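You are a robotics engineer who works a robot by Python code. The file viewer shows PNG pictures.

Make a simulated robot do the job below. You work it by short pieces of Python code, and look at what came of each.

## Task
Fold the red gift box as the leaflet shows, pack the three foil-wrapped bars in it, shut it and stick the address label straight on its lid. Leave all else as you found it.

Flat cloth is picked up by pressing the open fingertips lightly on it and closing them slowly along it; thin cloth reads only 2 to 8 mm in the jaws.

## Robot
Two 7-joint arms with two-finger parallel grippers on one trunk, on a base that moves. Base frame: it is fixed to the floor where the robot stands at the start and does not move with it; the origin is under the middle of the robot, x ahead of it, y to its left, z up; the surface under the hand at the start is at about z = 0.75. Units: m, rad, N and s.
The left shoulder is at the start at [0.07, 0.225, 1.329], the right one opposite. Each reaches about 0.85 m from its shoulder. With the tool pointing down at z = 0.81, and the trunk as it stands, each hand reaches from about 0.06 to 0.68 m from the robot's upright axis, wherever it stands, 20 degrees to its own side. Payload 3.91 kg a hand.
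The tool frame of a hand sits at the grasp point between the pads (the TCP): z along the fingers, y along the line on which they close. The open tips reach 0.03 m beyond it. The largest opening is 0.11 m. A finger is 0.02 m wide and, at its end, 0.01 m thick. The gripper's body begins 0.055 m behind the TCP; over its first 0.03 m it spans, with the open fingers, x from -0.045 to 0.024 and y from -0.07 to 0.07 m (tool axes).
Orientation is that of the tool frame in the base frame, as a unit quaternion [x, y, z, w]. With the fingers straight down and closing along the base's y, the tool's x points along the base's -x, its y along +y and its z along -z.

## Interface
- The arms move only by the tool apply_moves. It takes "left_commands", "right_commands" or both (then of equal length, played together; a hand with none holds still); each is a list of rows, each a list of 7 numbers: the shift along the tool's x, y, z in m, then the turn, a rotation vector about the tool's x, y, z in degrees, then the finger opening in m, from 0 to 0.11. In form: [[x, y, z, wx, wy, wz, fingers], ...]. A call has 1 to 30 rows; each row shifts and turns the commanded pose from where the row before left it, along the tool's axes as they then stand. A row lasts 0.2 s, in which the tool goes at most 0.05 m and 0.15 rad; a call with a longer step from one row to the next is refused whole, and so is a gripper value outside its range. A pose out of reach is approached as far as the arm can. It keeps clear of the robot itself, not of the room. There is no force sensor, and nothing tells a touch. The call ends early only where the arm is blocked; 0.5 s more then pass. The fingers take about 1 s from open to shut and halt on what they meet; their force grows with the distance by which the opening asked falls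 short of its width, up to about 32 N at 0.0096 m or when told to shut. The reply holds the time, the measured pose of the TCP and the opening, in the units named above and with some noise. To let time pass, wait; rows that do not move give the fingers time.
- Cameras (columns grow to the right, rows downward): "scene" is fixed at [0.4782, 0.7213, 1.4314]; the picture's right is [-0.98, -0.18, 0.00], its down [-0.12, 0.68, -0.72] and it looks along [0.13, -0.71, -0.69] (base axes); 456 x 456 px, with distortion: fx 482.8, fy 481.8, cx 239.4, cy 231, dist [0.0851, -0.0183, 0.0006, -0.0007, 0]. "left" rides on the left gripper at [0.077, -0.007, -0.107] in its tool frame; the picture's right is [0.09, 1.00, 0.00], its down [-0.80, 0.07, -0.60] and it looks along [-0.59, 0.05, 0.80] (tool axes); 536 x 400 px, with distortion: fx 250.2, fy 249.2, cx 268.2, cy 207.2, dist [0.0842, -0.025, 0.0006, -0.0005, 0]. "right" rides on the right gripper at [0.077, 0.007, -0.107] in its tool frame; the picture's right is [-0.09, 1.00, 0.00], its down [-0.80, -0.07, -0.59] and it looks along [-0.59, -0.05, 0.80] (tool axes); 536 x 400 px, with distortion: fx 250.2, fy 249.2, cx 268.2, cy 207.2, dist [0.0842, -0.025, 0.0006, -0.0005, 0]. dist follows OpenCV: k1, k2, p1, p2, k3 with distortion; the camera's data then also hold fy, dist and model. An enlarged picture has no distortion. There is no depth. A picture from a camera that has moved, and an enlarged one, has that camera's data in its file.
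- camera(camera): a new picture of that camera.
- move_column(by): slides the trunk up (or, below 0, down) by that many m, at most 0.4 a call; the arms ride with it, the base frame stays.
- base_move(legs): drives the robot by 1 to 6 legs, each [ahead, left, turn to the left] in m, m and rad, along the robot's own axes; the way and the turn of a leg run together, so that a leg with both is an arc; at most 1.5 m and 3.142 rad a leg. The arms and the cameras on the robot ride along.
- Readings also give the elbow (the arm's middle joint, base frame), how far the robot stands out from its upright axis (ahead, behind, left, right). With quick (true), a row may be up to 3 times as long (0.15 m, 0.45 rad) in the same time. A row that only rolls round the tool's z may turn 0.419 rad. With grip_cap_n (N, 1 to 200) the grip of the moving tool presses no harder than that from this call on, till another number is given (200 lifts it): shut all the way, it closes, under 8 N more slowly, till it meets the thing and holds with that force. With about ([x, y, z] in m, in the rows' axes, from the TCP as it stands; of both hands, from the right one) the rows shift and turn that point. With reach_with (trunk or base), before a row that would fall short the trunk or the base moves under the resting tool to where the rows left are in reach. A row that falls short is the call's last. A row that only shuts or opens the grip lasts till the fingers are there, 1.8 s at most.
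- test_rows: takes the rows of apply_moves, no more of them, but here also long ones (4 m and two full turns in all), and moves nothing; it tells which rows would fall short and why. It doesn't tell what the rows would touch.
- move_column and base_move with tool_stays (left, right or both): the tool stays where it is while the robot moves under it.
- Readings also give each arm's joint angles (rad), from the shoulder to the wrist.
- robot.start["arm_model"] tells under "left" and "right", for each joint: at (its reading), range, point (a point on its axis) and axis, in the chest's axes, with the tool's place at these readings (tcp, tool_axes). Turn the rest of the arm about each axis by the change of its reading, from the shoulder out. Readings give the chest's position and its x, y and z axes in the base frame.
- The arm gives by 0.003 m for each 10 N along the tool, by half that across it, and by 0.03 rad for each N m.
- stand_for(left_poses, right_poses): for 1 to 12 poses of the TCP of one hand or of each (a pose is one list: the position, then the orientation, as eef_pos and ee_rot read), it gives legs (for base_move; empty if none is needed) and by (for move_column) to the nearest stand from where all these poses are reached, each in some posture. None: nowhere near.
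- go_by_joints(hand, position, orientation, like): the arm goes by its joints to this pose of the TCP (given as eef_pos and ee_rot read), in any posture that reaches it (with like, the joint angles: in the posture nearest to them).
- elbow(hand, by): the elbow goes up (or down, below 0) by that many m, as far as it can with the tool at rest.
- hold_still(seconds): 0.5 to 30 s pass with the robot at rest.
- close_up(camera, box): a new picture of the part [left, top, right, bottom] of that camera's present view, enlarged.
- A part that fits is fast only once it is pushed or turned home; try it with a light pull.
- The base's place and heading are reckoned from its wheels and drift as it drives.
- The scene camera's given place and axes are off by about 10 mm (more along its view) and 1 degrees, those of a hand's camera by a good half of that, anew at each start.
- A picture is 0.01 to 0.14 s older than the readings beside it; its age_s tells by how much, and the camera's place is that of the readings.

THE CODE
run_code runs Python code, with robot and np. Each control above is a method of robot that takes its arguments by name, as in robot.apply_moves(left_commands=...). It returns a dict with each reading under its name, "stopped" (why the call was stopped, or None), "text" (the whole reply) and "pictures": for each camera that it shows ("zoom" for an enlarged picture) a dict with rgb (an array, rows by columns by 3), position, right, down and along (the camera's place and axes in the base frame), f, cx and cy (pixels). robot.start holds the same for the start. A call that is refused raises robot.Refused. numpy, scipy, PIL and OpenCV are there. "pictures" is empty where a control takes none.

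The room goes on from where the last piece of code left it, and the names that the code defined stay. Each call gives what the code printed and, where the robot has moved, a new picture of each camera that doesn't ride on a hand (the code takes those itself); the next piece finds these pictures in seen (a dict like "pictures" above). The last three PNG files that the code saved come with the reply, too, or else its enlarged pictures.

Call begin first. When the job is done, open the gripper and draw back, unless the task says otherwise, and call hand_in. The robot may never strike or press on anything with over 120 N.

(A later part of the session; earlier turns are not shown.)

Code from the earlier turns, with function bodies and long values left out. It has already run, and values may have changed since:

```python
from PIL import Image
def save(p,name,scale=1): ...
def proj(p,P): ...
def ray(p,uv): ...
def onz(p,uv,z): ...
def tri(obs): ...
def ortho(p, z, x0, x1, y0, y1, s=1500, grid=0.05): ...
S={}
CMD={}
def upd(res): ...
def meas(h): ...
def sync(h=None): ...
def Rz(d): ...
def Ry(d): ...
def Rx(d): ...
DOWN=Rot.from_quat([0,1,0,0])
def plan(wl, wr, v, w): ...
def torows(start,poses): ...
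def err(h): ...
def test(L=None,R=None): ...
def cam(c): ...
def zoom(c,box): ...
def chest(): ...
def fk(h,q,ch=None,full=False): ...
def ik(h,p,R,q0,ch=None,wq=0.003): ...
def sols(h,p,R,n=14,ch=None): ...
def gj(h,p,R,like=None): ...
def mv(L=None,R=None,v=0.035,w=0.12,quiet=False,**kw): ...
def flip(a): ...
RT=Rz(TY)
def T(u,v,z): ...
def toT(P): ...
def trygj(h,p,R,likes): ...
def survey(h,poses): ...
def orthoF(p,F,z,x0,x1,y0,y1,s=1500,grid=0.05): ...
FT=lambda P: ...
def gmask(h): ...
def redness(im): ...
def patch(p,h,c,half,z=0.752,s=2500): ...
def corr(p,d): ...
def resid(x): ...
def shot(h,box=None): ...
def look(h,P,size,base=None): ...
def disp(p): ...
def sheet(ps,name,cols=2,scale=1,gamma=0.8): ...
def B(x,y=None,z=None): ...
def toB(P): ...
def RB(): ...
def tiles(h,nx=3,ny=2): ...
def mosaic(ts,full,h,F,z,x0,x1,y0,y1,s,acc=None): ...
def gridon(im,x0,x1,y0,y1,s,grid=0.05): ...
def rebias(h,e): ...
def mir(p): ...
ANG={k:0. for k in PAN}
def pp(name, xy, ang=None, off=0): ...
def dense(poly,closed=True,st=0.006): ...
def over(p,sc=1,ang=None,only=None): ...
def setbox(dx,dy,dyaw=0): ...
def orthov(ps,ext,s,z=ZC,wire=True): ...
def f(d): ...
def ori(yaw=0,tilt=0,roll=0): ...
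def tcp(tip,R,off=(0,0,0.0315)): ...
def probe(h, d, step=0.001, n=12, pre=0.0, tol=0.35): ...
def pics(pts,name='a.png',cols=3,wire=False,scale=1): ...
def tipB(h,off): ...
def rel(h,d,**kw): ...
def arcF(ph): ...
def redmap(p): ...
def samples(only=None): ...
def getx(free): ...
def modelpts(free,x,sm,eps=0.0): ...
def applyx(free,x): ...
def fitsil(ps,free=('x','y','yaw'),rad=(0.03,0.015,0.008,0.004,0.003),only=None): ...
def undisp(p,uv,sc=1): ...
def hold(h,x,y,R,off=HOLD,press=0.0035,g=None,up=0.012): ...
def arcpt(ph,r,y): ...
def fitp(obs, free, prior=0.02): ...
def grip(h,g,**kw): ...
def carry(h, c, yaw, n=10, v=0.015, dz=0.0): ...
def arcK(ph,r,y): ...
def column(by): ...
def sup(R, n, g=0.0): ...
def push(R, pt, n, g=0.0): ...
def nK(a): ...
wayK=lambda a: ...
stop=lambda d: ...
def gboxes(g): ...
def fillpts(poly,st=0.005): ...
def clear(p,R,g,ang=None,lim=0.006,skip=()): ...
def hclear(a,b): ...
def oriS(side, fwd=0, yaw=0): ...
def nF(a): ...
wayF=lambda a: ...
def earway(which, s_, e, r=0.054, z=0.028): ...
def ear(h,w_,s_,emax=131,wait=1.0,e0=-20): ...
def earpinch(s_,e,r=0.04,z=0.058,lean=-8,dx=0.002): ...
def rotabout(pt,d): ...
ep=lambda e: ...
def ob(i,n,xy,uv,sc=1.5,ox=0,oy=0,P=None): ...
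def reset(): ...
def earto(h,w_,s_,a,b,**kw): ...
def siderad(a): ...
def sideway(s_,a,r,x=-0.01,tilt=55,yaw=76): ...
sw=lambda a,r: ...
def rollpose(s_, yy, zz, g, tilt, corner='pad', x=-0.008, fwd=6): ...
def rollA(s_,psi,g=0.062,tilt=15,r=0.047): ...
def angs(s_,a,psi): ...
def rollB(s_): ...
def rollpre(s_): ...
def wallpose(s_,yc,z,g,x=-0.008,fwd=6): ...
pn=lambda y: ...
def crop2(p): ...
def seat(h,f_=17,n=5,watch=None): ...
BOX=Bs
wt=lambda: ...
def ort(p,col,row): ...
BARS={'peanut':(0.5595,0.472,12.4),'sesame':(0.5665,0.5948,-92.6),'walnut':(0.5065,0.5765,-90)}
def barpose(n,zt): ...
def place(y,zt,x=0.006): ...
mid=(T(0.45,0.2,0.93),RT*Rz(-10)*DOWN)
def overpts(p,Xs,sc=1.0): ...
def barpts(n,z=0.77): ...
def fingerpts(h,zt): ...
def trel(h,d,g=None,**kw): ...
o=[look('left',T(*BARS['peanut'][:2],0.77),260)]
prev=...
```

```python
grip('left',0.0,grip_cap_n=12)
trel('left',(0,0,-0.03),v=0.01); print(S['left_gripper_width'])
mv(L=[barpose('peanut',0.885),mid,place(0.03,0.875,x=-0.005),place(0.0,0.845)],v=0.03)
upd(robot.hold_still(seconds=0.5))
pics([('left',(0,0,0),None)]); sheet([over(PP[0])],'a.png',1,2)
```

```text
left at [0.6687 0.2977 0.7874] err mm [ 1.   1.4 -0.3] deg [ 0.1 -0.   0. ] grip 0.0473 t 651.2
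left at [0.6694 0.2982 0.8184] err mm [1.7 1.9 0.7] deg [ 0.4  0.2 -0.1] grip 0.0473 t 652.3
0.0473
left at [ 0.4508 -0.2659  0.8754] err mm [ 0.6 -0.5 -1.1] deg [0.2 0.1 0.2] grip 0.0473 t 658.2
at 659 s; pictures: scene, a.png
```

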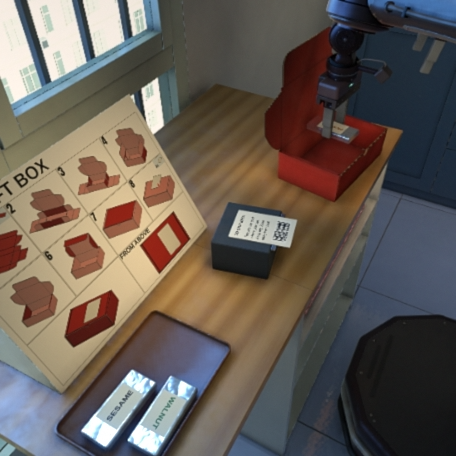

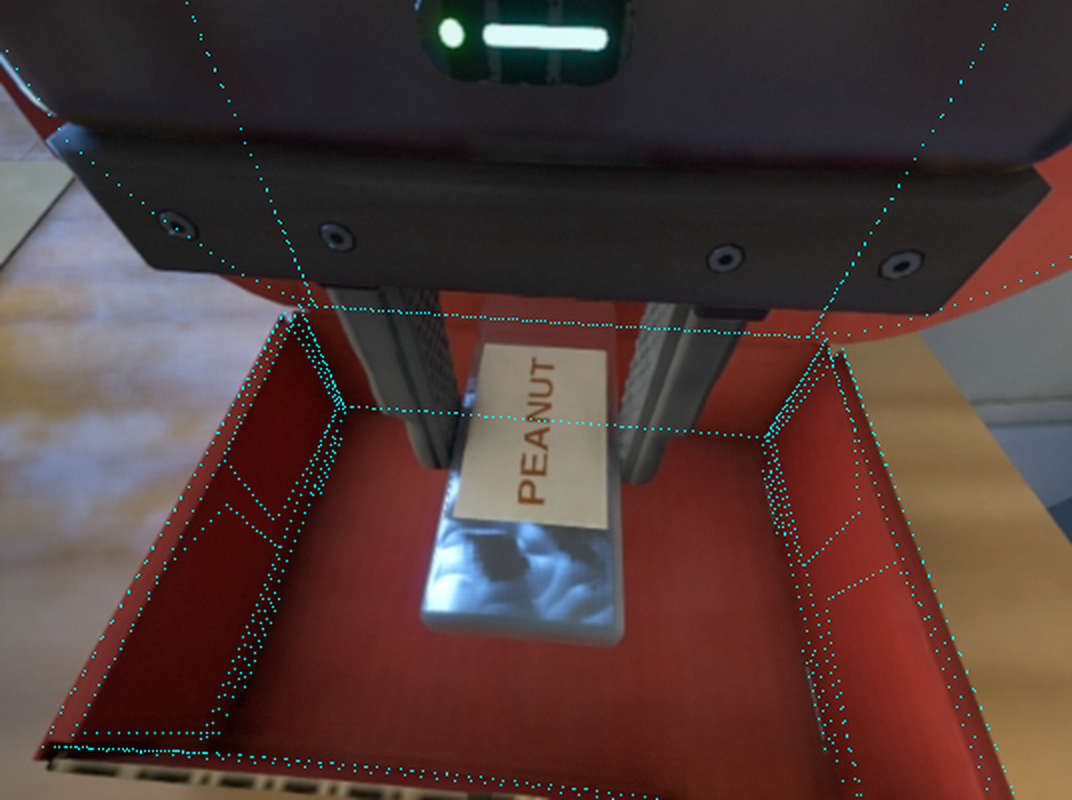

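```python
setbox(-0.004,0); ANG.update(F=87,K=85.5)
def down_until(h,step=0.0015,n=8,thr=1.2):
    prev=meas(h)[0][2]; e0=err(h)[0][2]
    for i in range(n):
        rel(h,(0,0,-step),quiet=True); z=meas(h)[0][2]
        if abs(z-prev)<0.0004 and err(h)[0][2]-e0>thr: print('touch',round(z,4),round(err(h)[0][2]-e0,1)); return True
        prev=z
    print('no touch',z); return False
def drop(y):
    mv(L=[place(y,0.80,x=0.005),place(y,0.760,x=0.005)],v=0.015)
    down_until('left',n=6)
    rel('left',(0,0,0.001),quiet=True)
    grip('left',0.053,grip_cap_n=200,quiet=True)
    mv(L=place(y,0.80,x=0.005),v=0.01,quiet=True); mv(L=place(y,0.86,x=-0.005),quiet=True)
drop(0.0)
pics([('left',(0,0,0),None)]); sheet([over(PP[0])],'a.png',1,1.5)
# look at the next bar
BARS={'sesame':(0.569,0.5955,-92.6),'walnut':(0.508,0.577,-90)}
test(L=[place(0.03,0.88),mid,(T(0.52,0.5,0.9),RT*Rz(-60)*DOWN),barpose('sesame',0.80),barpose('sesame',0.757)])
```

```text
left at [ 0.4458 -0.2639  0.7899] err mm [ 0.1 -0.7 -1.6] deg [0.3 0.2 0.1] grip 0.0473 t 660.9
touch 0.79 1.6
every row is in reach
at 666 s; pictures: scene, a.png
```

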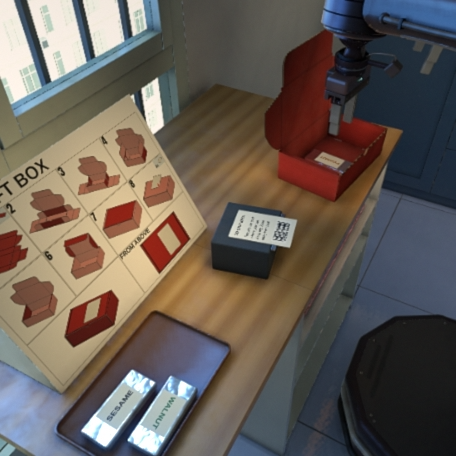

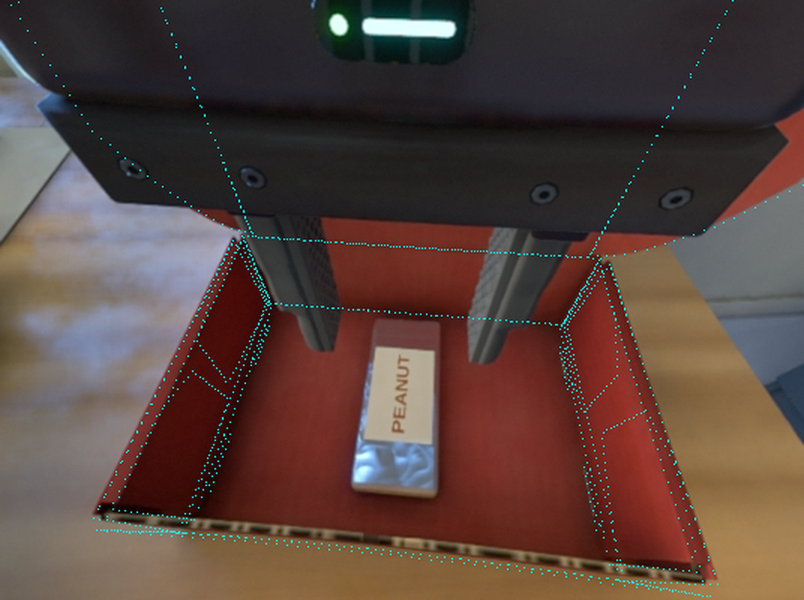

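```python
setbox(0.002,0)
mv(L=[(*place(0.03,0.885),0.053),mid,(T(0.52,0.5,0.9),RT*Rz(-60)*DOWN),barpose('sesame',0.80),barpose('sesame',0.773)],v=0.04)
upd(robot.hold_still(seconds=0.5))
def barview(n):
    p=look('left',meas('left')[0]-[0,0,0.035],230); return overpts(p,fingerpts('left',0.766))
sheet([barview('sesame')],'a.png',1,1.6,gamma=0.8)
```

```text
left at [0.7104 0.4183 0.8066] err mm [-0.7  2.7  2.1] deg [ 0.2 -0.   0.4] grip 0.0529 t 671.8
at 672 s; pictures: scene, a.png
```

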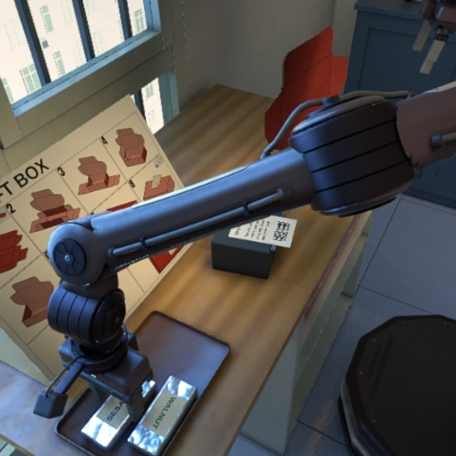

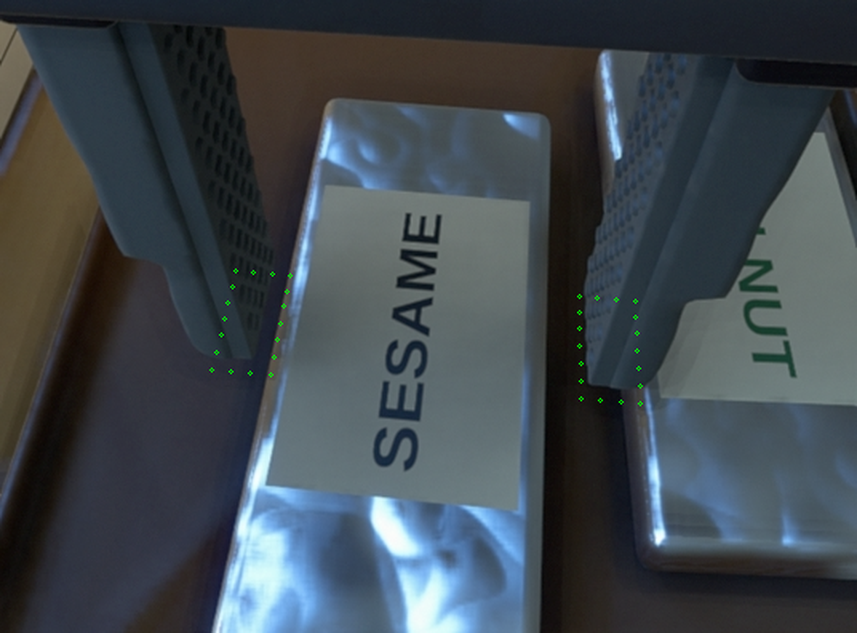

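```python
trel('left',(0,0.0037,0),quiet=True); trel('left',(0,0,0.004),quiet=True)
o=[barview('sesame')]
t=down_until('left',step=0.002,n=6); print(meas('left')[0][2]-0.0315)
o.append(barview('sesame')); sheet(o,'a.png',2,1.4)
```

```text
no touch 0.7898
0.7583
at 677 s; pictures: scene, a.png
```

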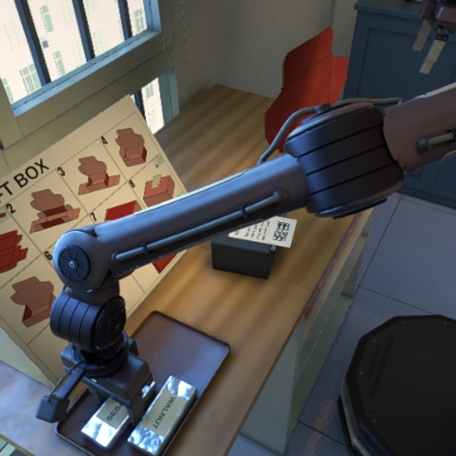

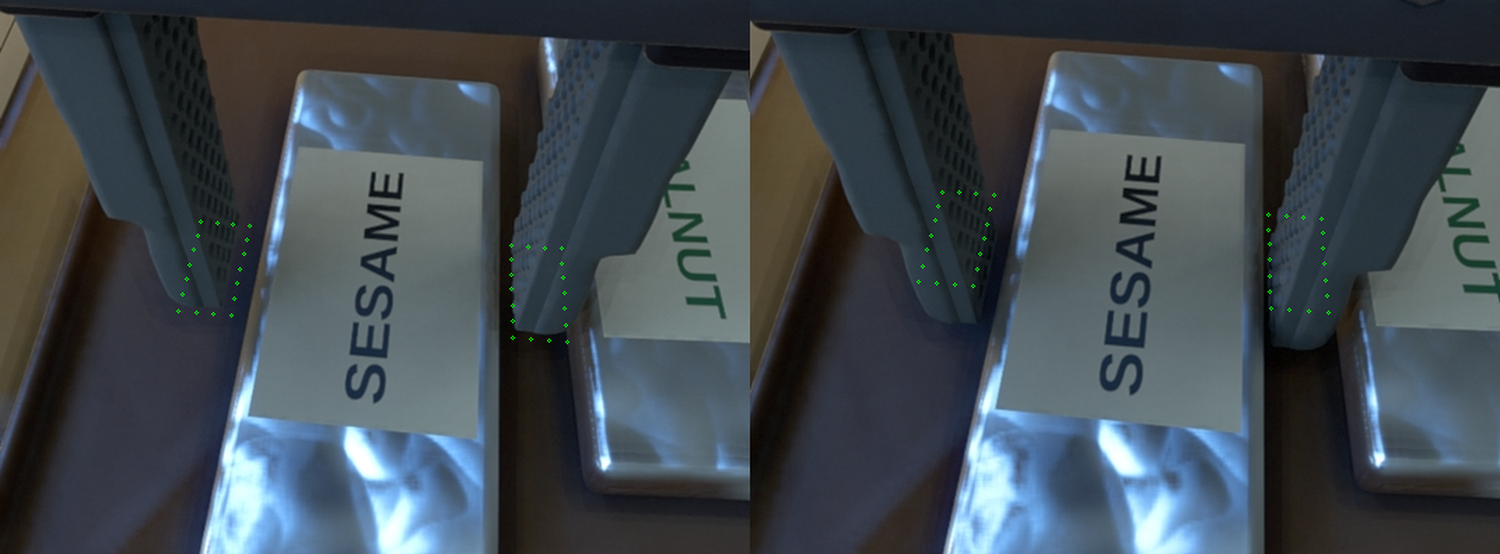

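```python
import inspect
print(BOX,ANG,BARS)
print(meas('left'),meas('right'))
```

```text
{'c': array([ 0.443 , -0.2619]), 'yaw': -26.0} {'base': 0.0, 'F': 87, 'K': 85.5, 'eFL': 89, 'eFR': 84.12876571809599, 'eKL': 86, 'eKR': 92.11267719226478, 'lid': 0, 'dL': 0, 'dR': 15, 'tuck': 0, 'oL': 90, 'sL': 83, 'iL': 97, 'oR': 90, 'sR': 83, 'iR': 97} {'sesame': (0.569, 0.5955, -92.6), 'walnut': (0.508, 0.577, -90)}
(array([0.7135, 0.4147, 0.7898]), Rotation.from_matrix(array([[ 0.3129,  0.9498,  0.0004],
                            [ 0.9498, -0.3129,  0.0028],
                            [ 0.0028, -0.0004, -1.    ]]))) (array([ 0.2739, -0.4247,  0.9806]), Rotation.from_matrix(array([[-0.9824, -0.0704,  0.1729],
                            [-0.069 ,  0.9975,  0.014 ],
                            [-0.1734,  0.0019, -0.9848]])))
at 677 s; pictures: none, as the robot has not moved
```

```python
grip('left',0.0,grip_cap_n=12)
trel('left',(0,0,-0.03))
p=shot('left'); sheet([p],'a.png',cols=1,scale=1.5)
```

```text
left at [0.7136 0.4155 0.7892] err mm [-1.   1.1  0.7] deg [ 0.   0.  -0.2] grip 0.0477 t 679.0
left at [0.7134 0.4155 0.8184] err mm [-1.2  1.1 -0.1] deg [ 0.   0.2 -0.2] grip 0.0477 t 679.8
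at 680 s; pictures: scene, a.png
```

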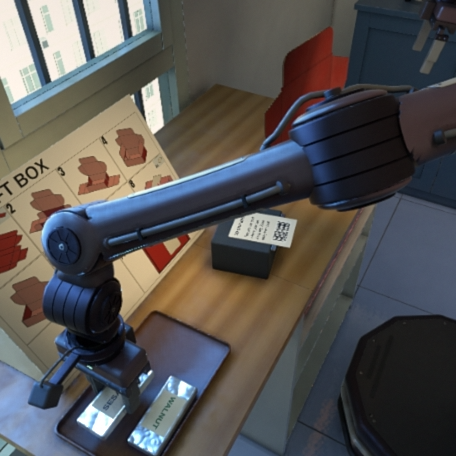

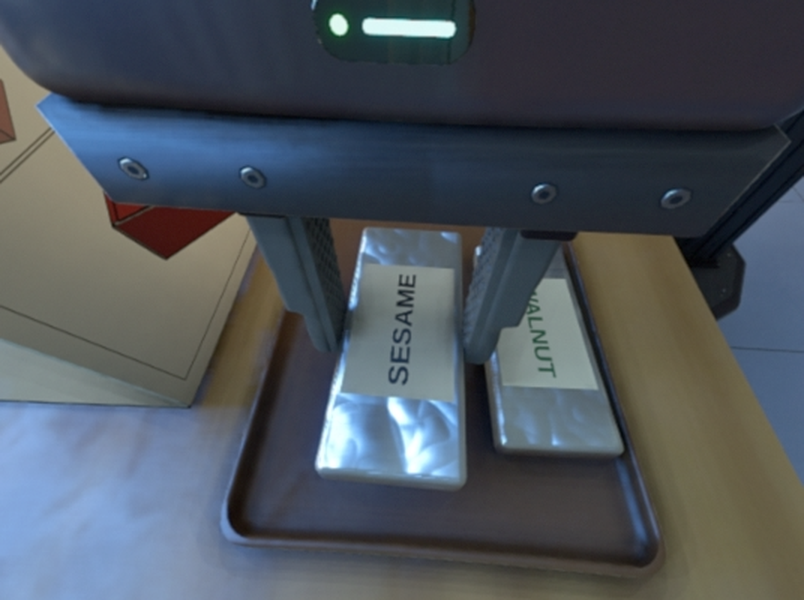

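```python
w=[barpose('sesame',0.885),mid,place(0.062,0.875)]
print(test(L=w))
mv(L=w)
pics([('left',(0,0.06,0.76),None),('scene',(0,0,0.8),170)],cols=2,wire=True,scale=1.4)
```

```text
every row is in reach
{'stopped': None, 'text': 'every row is in reach', 'every row is in reach': '', 'pictures': {}}
left at [ 0.4771 -0.2065  0.9075] err mm [1.5 2.3 1. ] deg [ 0.1 -0.  -0. ] grip 0.0477 t 685.9
at 686 s; pictures: scene, a.png
```

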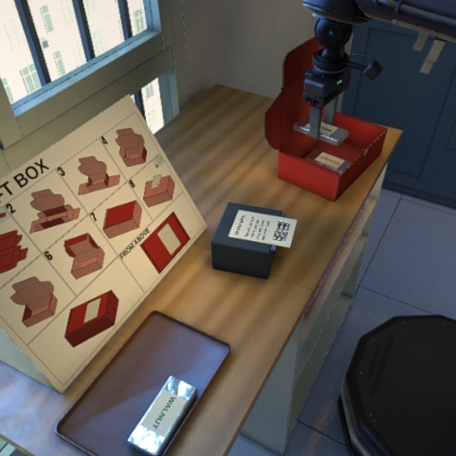

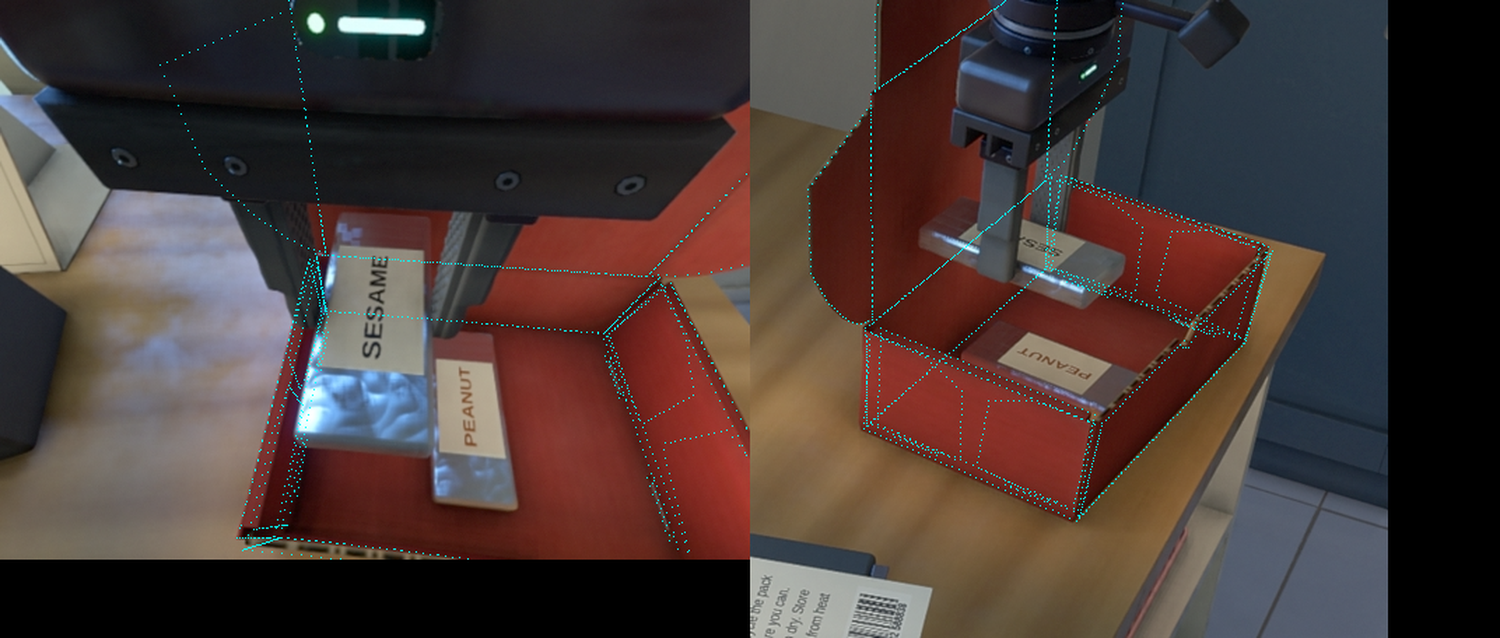

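```python
p=PP[1]
for uv in [(920,232),(962,200),(1124,256),(1088,293)]:
    print(toB(onz(p,(uv[0]/1.4-536,uv[1]/1.4),0.884)))
for z in (0.80,0.76):
    print(clear(*place(0.062,z,0.005),0.053,lim=0.01))
```

```text
[[0.0597 0.0922 0.884 ]]
[[0.059  0.0472 0.884 ]]
[[-0.0456  0.045   0.884 ]]
[[-0.0475  0.0906  0.884 ]]
{'f+|sL': 5.4, 'f+|iL': 5.4}
{'f+|base': 8.5, 'f-|base': 8.5, 'f+|eFL': 9.5, 'f+|sL': 5.3, 'f+|iL': 5.3}
at 686 s; pictures: none, as the robot has not moved
```

```python
p=PP[0]
H,W=p['rgb'].shape[:2]
for uv in [(432,503),(517,508),(493,335)]:
    print(toB(onz(p,(W-1-uv[0]/1.4,H-1-uv[1]/1.4),0.765)))
mv(L=place(0.063,0.79,x=0.004),v=0.015)
pics([('left',(0,0.06,0.76),None),('scene',(0,0,0.8),170)],cols=2,wire=True,scale=1.4)
```

```text
[[-0.0521  0.0265  0.765 ]]
[[-0.0495 -0.021   0.765 ]]
[[ 0.057  -0.0218  0.765 ]]
left at [ 0.4758 -0.2074  0.8205] err mm [ 1.6 -0.4 -1. ] deg [ 0.2 -0.2 -0.1] grip 0.0477 t 687.5
at 687 s; pictures: scene, a.png
```

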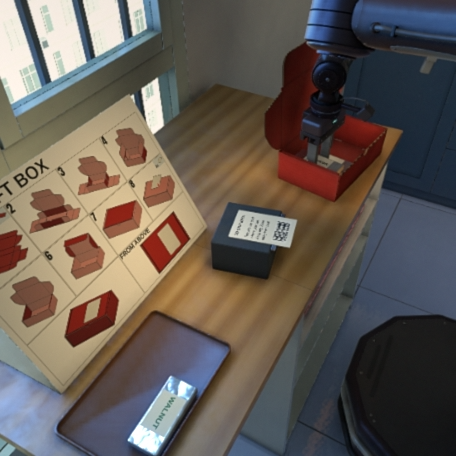

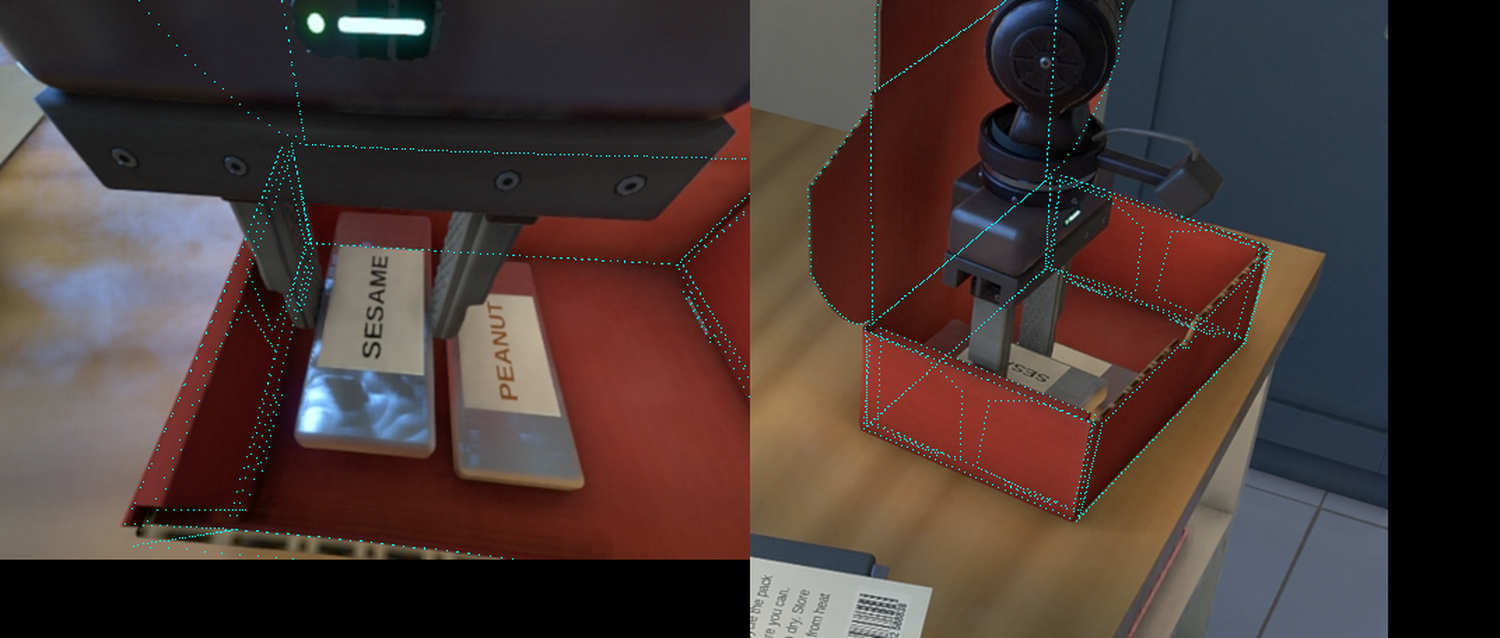

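```python
drop(0.065)
pics([('left',(0,0.06,0.76),None),('scene',(0,0,0.8),170)],cols=2,wire=True,scale=1.4)
```

```text
left at [ 0.4748 -0.205   0.7891] err mm [-1.2  0.7 -2.4] deg [ 0.1 -0.  -0. ] grip 0.0477 t 688.7
touch 0.7887 2.6
at 693 s; pictures: scene, a.png
```

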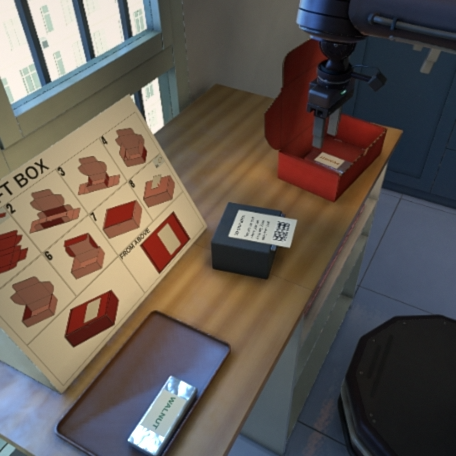

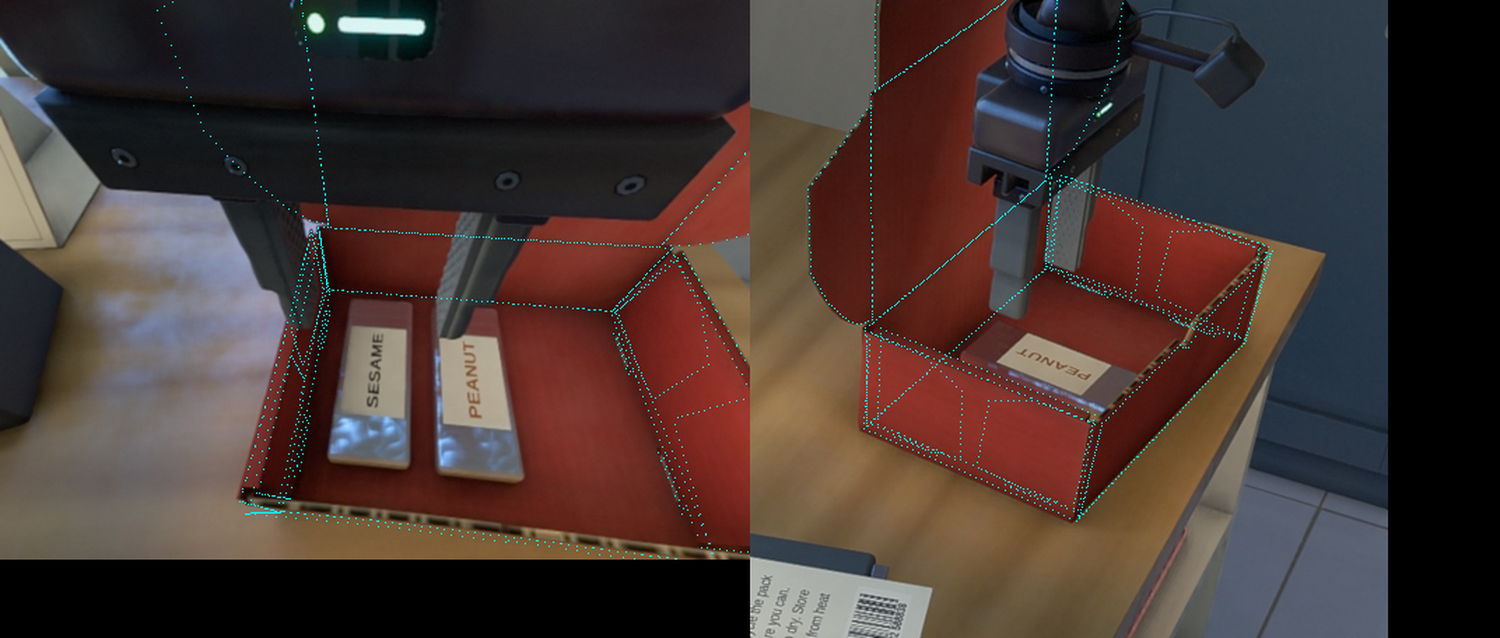

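```python
w=[mid,barpose('walnut',0.885),barpose('walnut',0.80)]
print(test(L=w))
mv(L=w)
p=shot('left')
o=orthoF(p,FT,0.766,0.44,0.60,0.48,0.68,s=3500,grid=0.02)
sheet([p,barview('walnut')],'a.png',cols=2,scale=1.4)
print(type(o))
Image.fromarray(o).save('b.png')
```

```text
every row is in reach
{'stopped': None, 'text': 'every row is in reach', 'every row is in reach': '', 'pictures': {}}
left at [0.6495 0.4161 0.8334] err mm [2.1 1.5 1.9] deg [0.1 0.2 0.1] grip 0.0529 t 698.6
<class 'numpy.ndarray'>
at 699 s; pictures: scene, a.png, b.png
```

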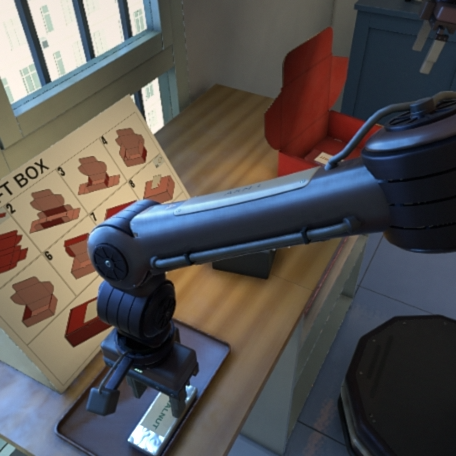

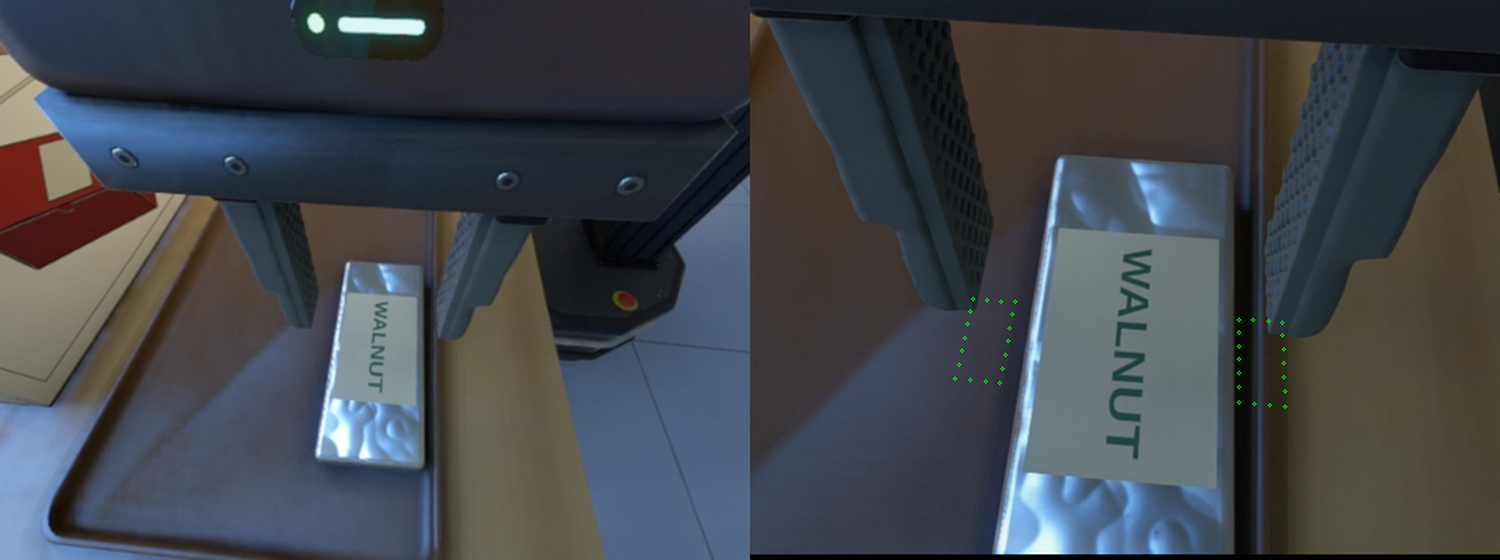

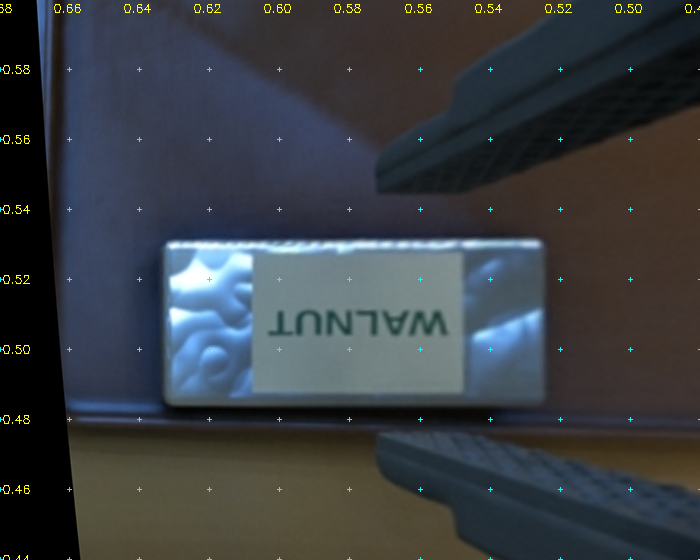

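```python
BARS['walnut']=(0.5065,0.578,-90)
mv(L=barpose('walnut',0.772)+(0.057,),v=0.015)
print(toT(meas('left')[0]))
sheet([barview('walnut')],'a.png',cols=1,scale=1.4)
```

```text
left at [0.6482 0.4185 0.8041] err mm [2.  2.5 0.6] deg [0.  0.3 0.1] grip 0.0578 t 699.6
[0.5077 0.581  0.8041]
at 700 s; pictures: scene, a.png
```

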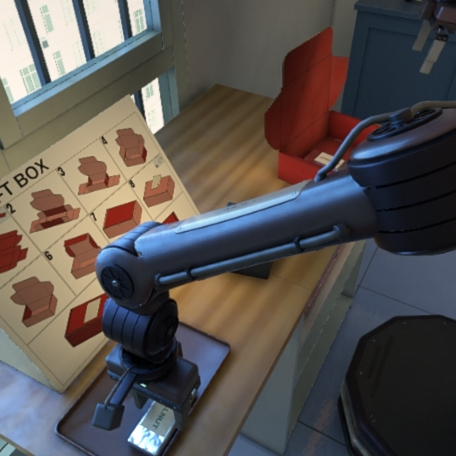

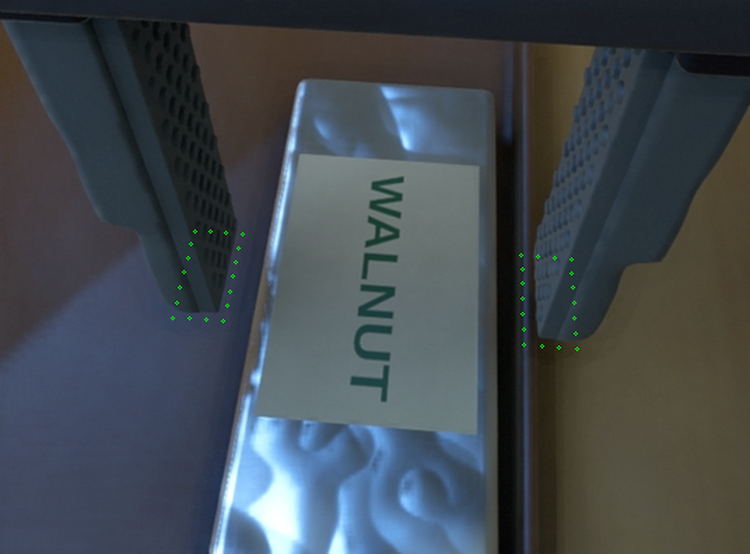

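```python
mv(L=barpose('walnut',0.765)+(0.053,),v=0.01)
down_until('left',step=0.0012,n=7)
print(toT(meas('left')[0])-[0,0,0.0315],err('left'))
sheet([barview('walnut')],'a.png',cols=1,scale=1.4)
```

```text
left at [0.6487 0.4181 0.7975] err mm [2.5 2.1 1. ] deg [0.1 0.2 0.1] grip 0.0525 t 700.5
touch 0.7921 1.8
[0.5065 0.5803 0.7606] (array([0.6026, 2.2011, 2.8   ]), array([ 0.114 ,  0.2294, -0.0082]))
at 703 s; pictures: scene, a.png
```

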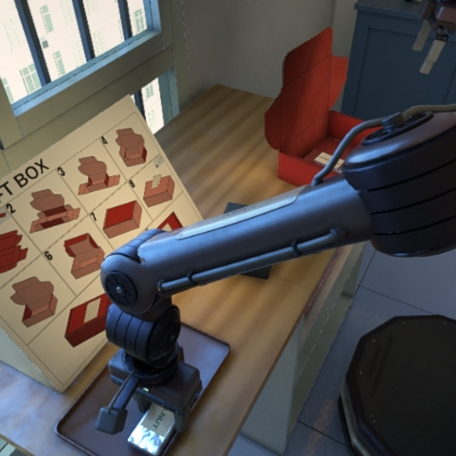

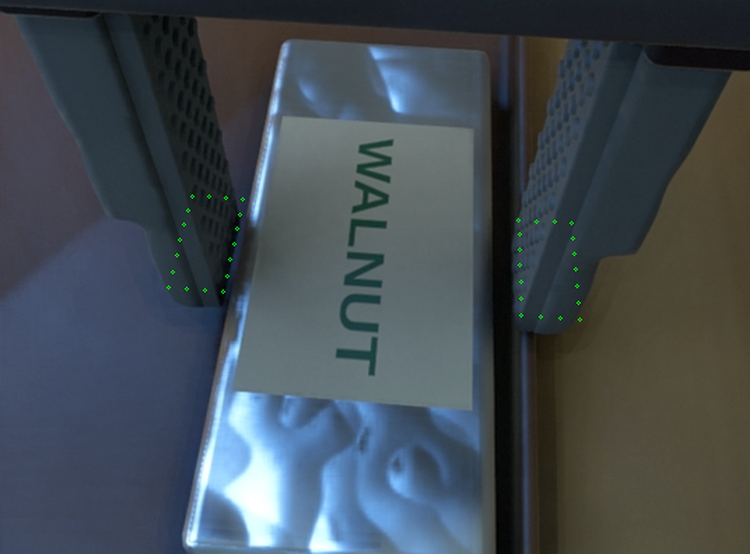

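```python
rel('left',(0,0,0.0035))
trel('left',(0,0.0015,0),quiet=True)
grip('left',0.0,grip_cap_n=12)
if S['left_gripper_width']>0.04:
    rel('left',(0,0,0.003))
    mv(L=(CMD['left'][0]+RT.apply([0.025,0,0]),None),v=0.01)
sheet([barview('walnut')],'a.png',cols=1,scale=1.4)
```

```text
left at [0.6462 0.4174 0.7939] err mm [0.  1.4 1.1] deg [0.1 0.2 0.1] grip 0.0524 t 704.0
left at [0.6487 0.4173 0.7936] err mm [1.1 1.7 0.8] deg [ 0.1  0.1 -0. ] grip 0.0476 t 706.0
left at [0.6499 0.4173 0.7961] err mm [2.3 1.7 0.3] deg [0.  0.2 0.1] grip 0.0476 t 706.7
left at [0.6735 0.4105 0.7979] err mm [1.8 1.8 2.1] deg [0.  0.2 0.2] grip 0.0476 t 708.1
at 708 s; pictures: scene, a.png
```

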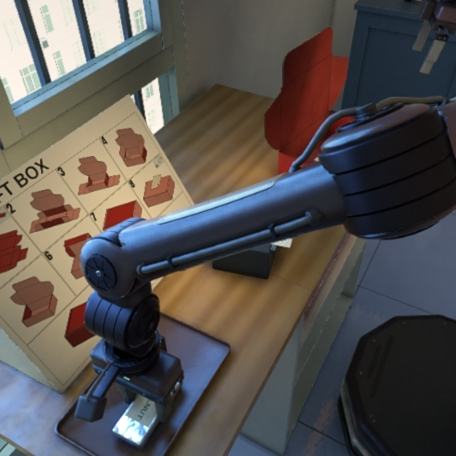

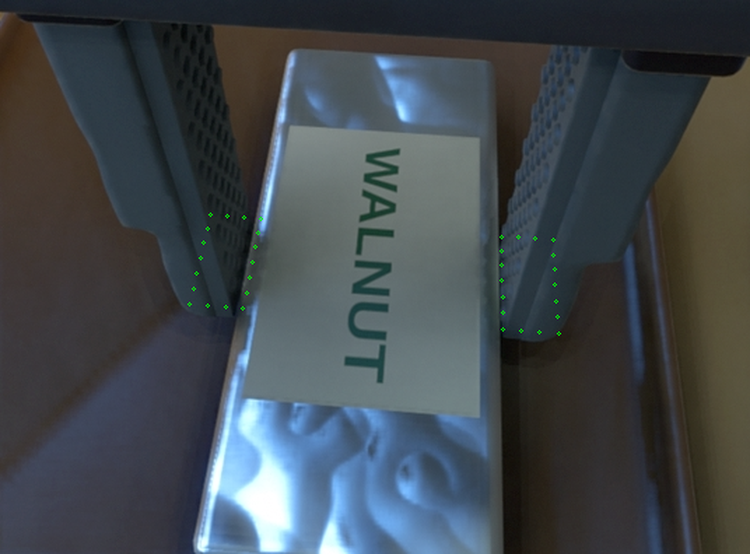

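```python
rel('left',(0,0,-0.004),quiet=True)
grip('left',0.056,grip_cap_n=200,quiet=True)
c=CMD['left'][0].copy(); c[2]=0.757+0.0315
mv(L=(c,None),v=0.005)
grip('left',0.0,grip_cap_n=12)
trel('left',(0,0,-0.03))
BARS['walnut']=(0.5325,0.578,-90)
p=shot('left'); sheet([p],'a.png',cols=1,scale=1.4)
```

```text
left at [0.6726 0.4094 0.7906] err mm [0.9 0.7 2.1] deg [ 0.1 -0.2  0.1] grip 0.0557 t 710.1
left at [0.6725 0.4096 0.7905] err mm [0.8 0.9 2. ] deg [0.1 0.1 0.2] grip 0.0478 t 711.9
left at [0.6728 0.4106 0.8193] err mm [1.1 1.9 0.8] deg [ 0.2 -0.   0.2] grip 0.0478 t 712.7
at 713 s; pictures: scene, a.png
```

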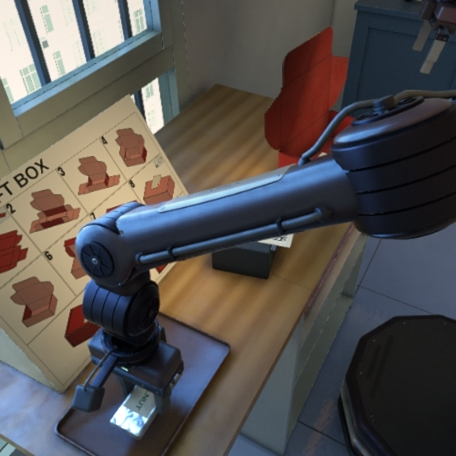

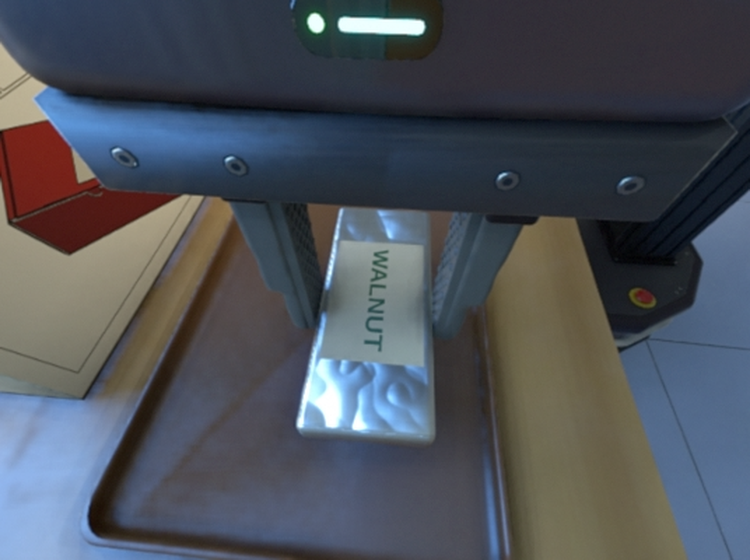

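```python
mv(L=[barpose('walnut',0.885),mid])
res=upd(robot.base_move(legs=[[0,-0.12,0]],tool_stays='both')); sync()
print(res['text'])
print(test(L=[place(-0.062,0.875),place(-0.062,0.76)]))
```

```text
left at [0.4874 0.0675 0.9301] err mm [-0.3 -0.7  0.1] deg [ 0.4  0.1 -0.2] grip 0.0478 t 717.1
time_s: 718.6
left_eef_pos: [0.4881, 0.0668, 0.9287]
left_ee_rot: [0.226, 0.974, 0.005, 0.0]
left_gripper_width: 0.0478
left_joint angles: [1.827, 1.035, -2.012, 2.14, -1.319, -0.014, 2.471]
left_elbow: [0.4093, 0.3306, 1.2662]
right_eef_pos: [0.2729, -0.4275, 0.98]
right_ee_rot: [-0.035, 0.996, 0.005, 0.087]
right_gripper_width: 0.1099
right_joint angles: [1.702, 1.588, -1.649, 2.508, -1.452, -0.052, 2.136]
right_elbow: [-0.0122, -0.5808, 1.2342]
trunk travel left (down, up): [-0.727, 0.213]
robot x, y, heading: [0.0522, -0.0554, -0.282]
stands out: [0.44, 0.265, 0.545, 0.595]
chest position: [0.054, -0.0593, 1.2327]
chest axes: [[0.9604, -0.2786, -0.003], [0.2786, 0.9604, 0.0018], [0.0023, -0.0026, 1.0]]
cut short: leg 1
left hand would fall short: row 2 (row 2: the arm would meet the robot's body; short by 0.007 m and 0.0 rad; another posture of the arm reaches the last pose; with reach_with the robot looks for a place from which the rows are in reach)
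{'stopped': None, 'text': "left hand would fall short: row 2 (row 2: the arm would meet the robot's body; short by 0.007 m and 0.0 rad; another posture of the arm reaches the last pose; with reach_with the robot looks for a place from which the rows are in reach)", 'left hand would fall short': "row 2 (row 2: the arm would meet the robot's body; short by 0.007 m and 0.0 rad; another posture of the arm reaches the last pose; with reach_with the robot looks for a place from which the rows are in reach)", 'pictures': {}}
at 719 s; pictures: scene
```

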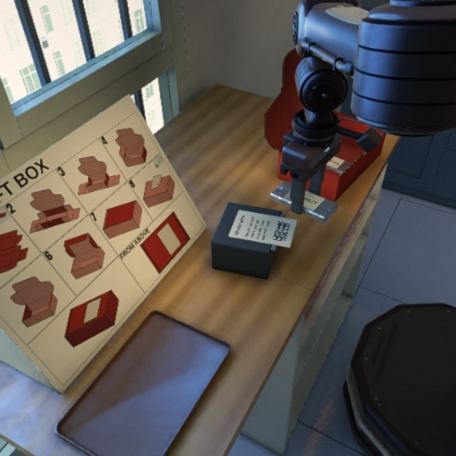

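```python
res=upd(robot.base_move(legs=[[0,-0.073,0]])); sync()
print(res['text'])
print(toT(np.r_[S['robot x, y, heading'][:2],0]))
w=[place(-0.062,0.875),place(-0.062,0.76)]
print(test(L=w)['text'])
```

```text
time_s: 720.2
left_eef_pos: [0.4677, -0.0049, 0.9282]
left_ee_rot: [0.228, 0.974, 0.005, 0.0]
left_gripper_width: 0.0478
left_joint angles: [1.827, 1.033, -2.012, 2.142, -1.319, -0.014, 2.473]
left_elbow: [0.3894, 0.2585, 1.2659]
right_eef_pos: [0.2519, -0.4985, 0.9807]
right_ee_rot: [-0.035, 0.996, 0.006, 0.088]
right_gripper_width: 0.1099
right_joint angles: [1.702, 1.59, -1.649, 2.506, -1.45, -0.052, 2.133]
right_elbow: [-0.0379, -0.6571, 1.2325]
trunk travel left (down, up): [-0.727, 0.213]
robot x, y, heading: [0.0303, -0.1267, -0.278]
stands out: [0.44, 0.265, 0.544, 0.595]
chest position: [0.0324, -0.1314, 1.2328]
chest axes: [[0.9604, -0.2787, -0.0029], [0.2787, 0.9604, 0.0021], [0.0022, -0.0028, 1.0]]
[ 0.064  -0.1134  0.    ]
every row is in reach
every row is in reach
at 720 s; pictures: scene
```

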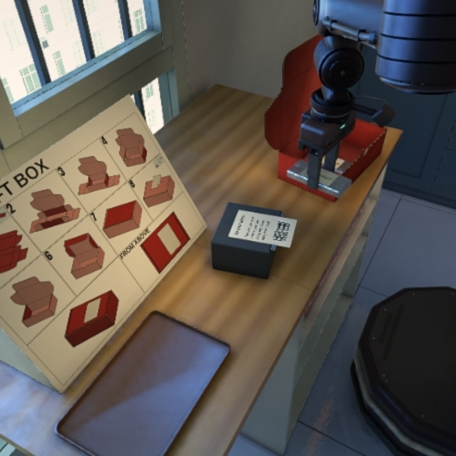

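```python
mv(L=[place(0.1,0.885,x=-0.005),place(-0.060,0.87,x=0.0)])
pics([('left',(0,0.06,0.76),None),('scene',(0,0,0.8),170)],cols=2,wire=True,scale=1.4)
```

```text
left at [ 0.4138 -0.3151  0.9022] err mm [-2.9  0.7  0.7] deg [ 0.  0. -0.] grip 0.0478 t 722.7
at 723 s; pictures: scene, a.png
```

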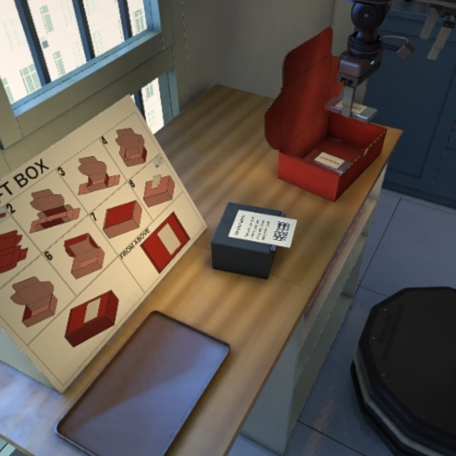

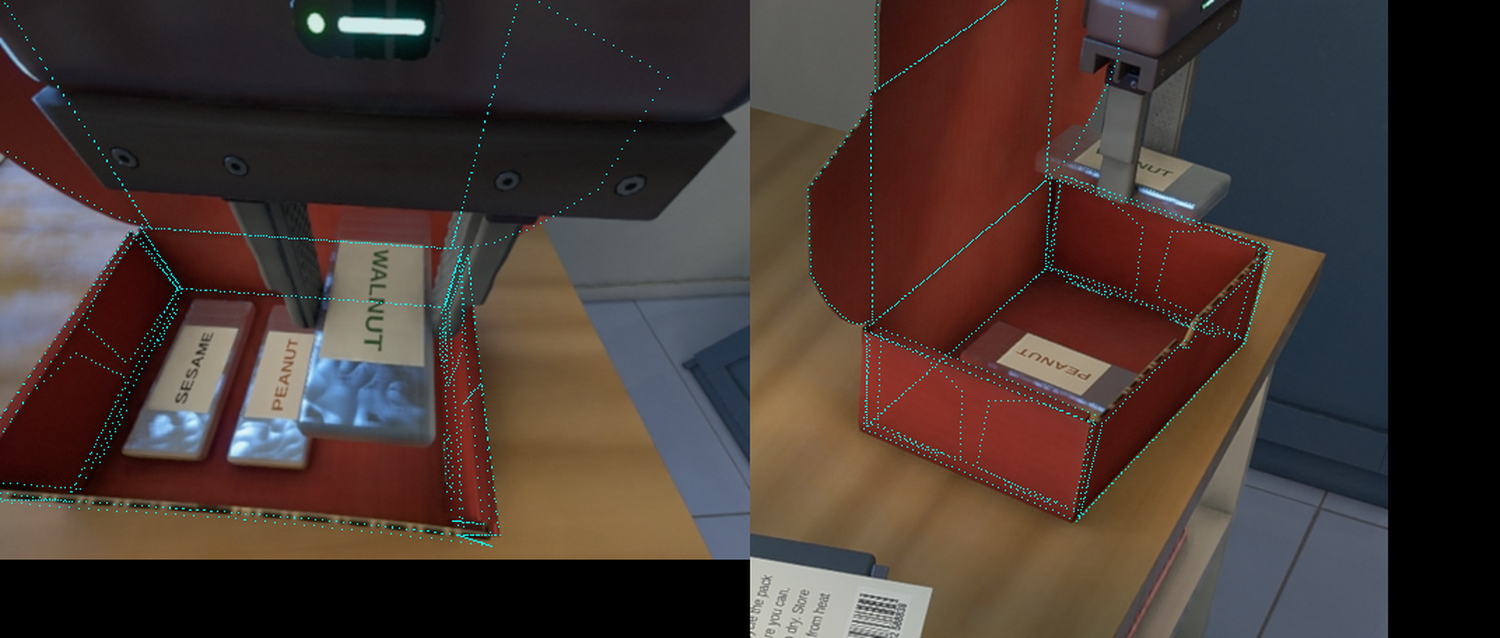

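```python
mv(L=[place(-0.060,0.83,x=0.002),place(-0.060,0.775,x=0.002)],v=0.015)
pics([('left',(0,0.06,0.76),None),('scene',(0,0,0.8),170)],cols=2,wire=True,scale=1.4)
```

```text
left at [ 0.4197 -0.3166  0.8075] err mm [1.2 0.1 1. ] deg [-0.5 -0.  -0.1] grip 0.0478 t 724.7
at 725 s; pictures: scene, a.png
```

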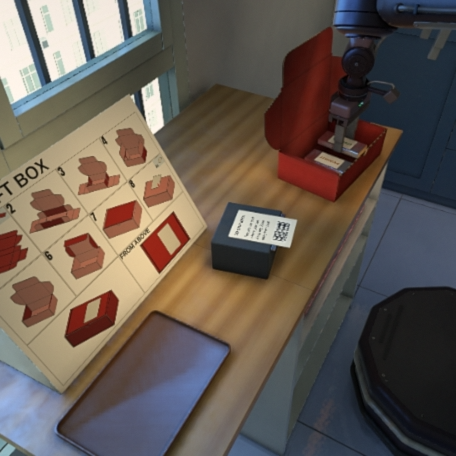

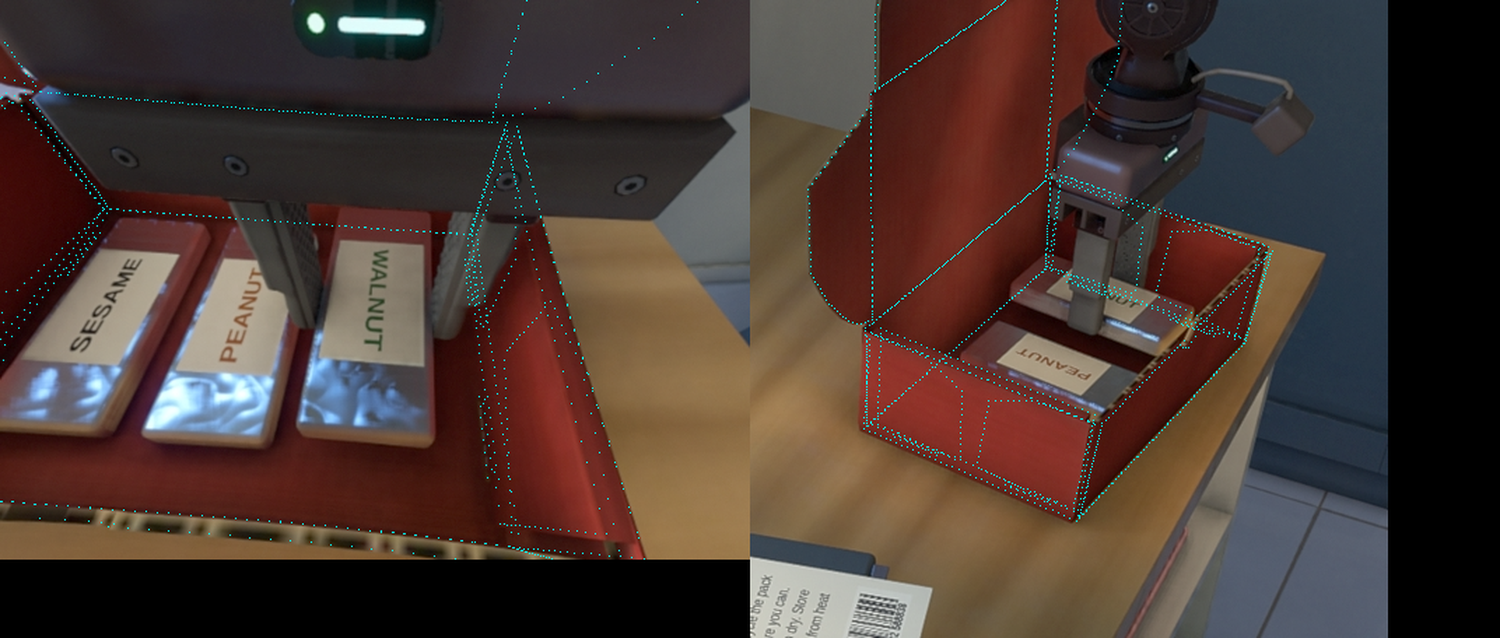

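```python
y=-0.0605
mv(L=place(y,0.762,x=0.002),v=0.008)
down_until('left',n=6)
rel('left',(0,0,0.0015),quiet=True)
grip('left',0.052,grip_cap_n=200,quiet=True)
mv(L=place(y,0.80,x=0.002),v=0.01,quiet=True); mv(L=[place(y+0.005,0.84,x=-0.005),place(0.0,0.88,x=-0.015)],quiet=True)
pics([('left',(0,0.06,0.76),None),('scene',(0,0,0.8),170)],cols=2,wire=True,scale=1.4)
```

```text
left at [ 0.4206 -0.3167  0.7938] err mm [2.3 0.5 0.3] deg [-0.4  0.1 -0.1] grip 0.0478 t 725.7
touch 0.7881 1.8
at 733 s; pictures: scene, a.png
```

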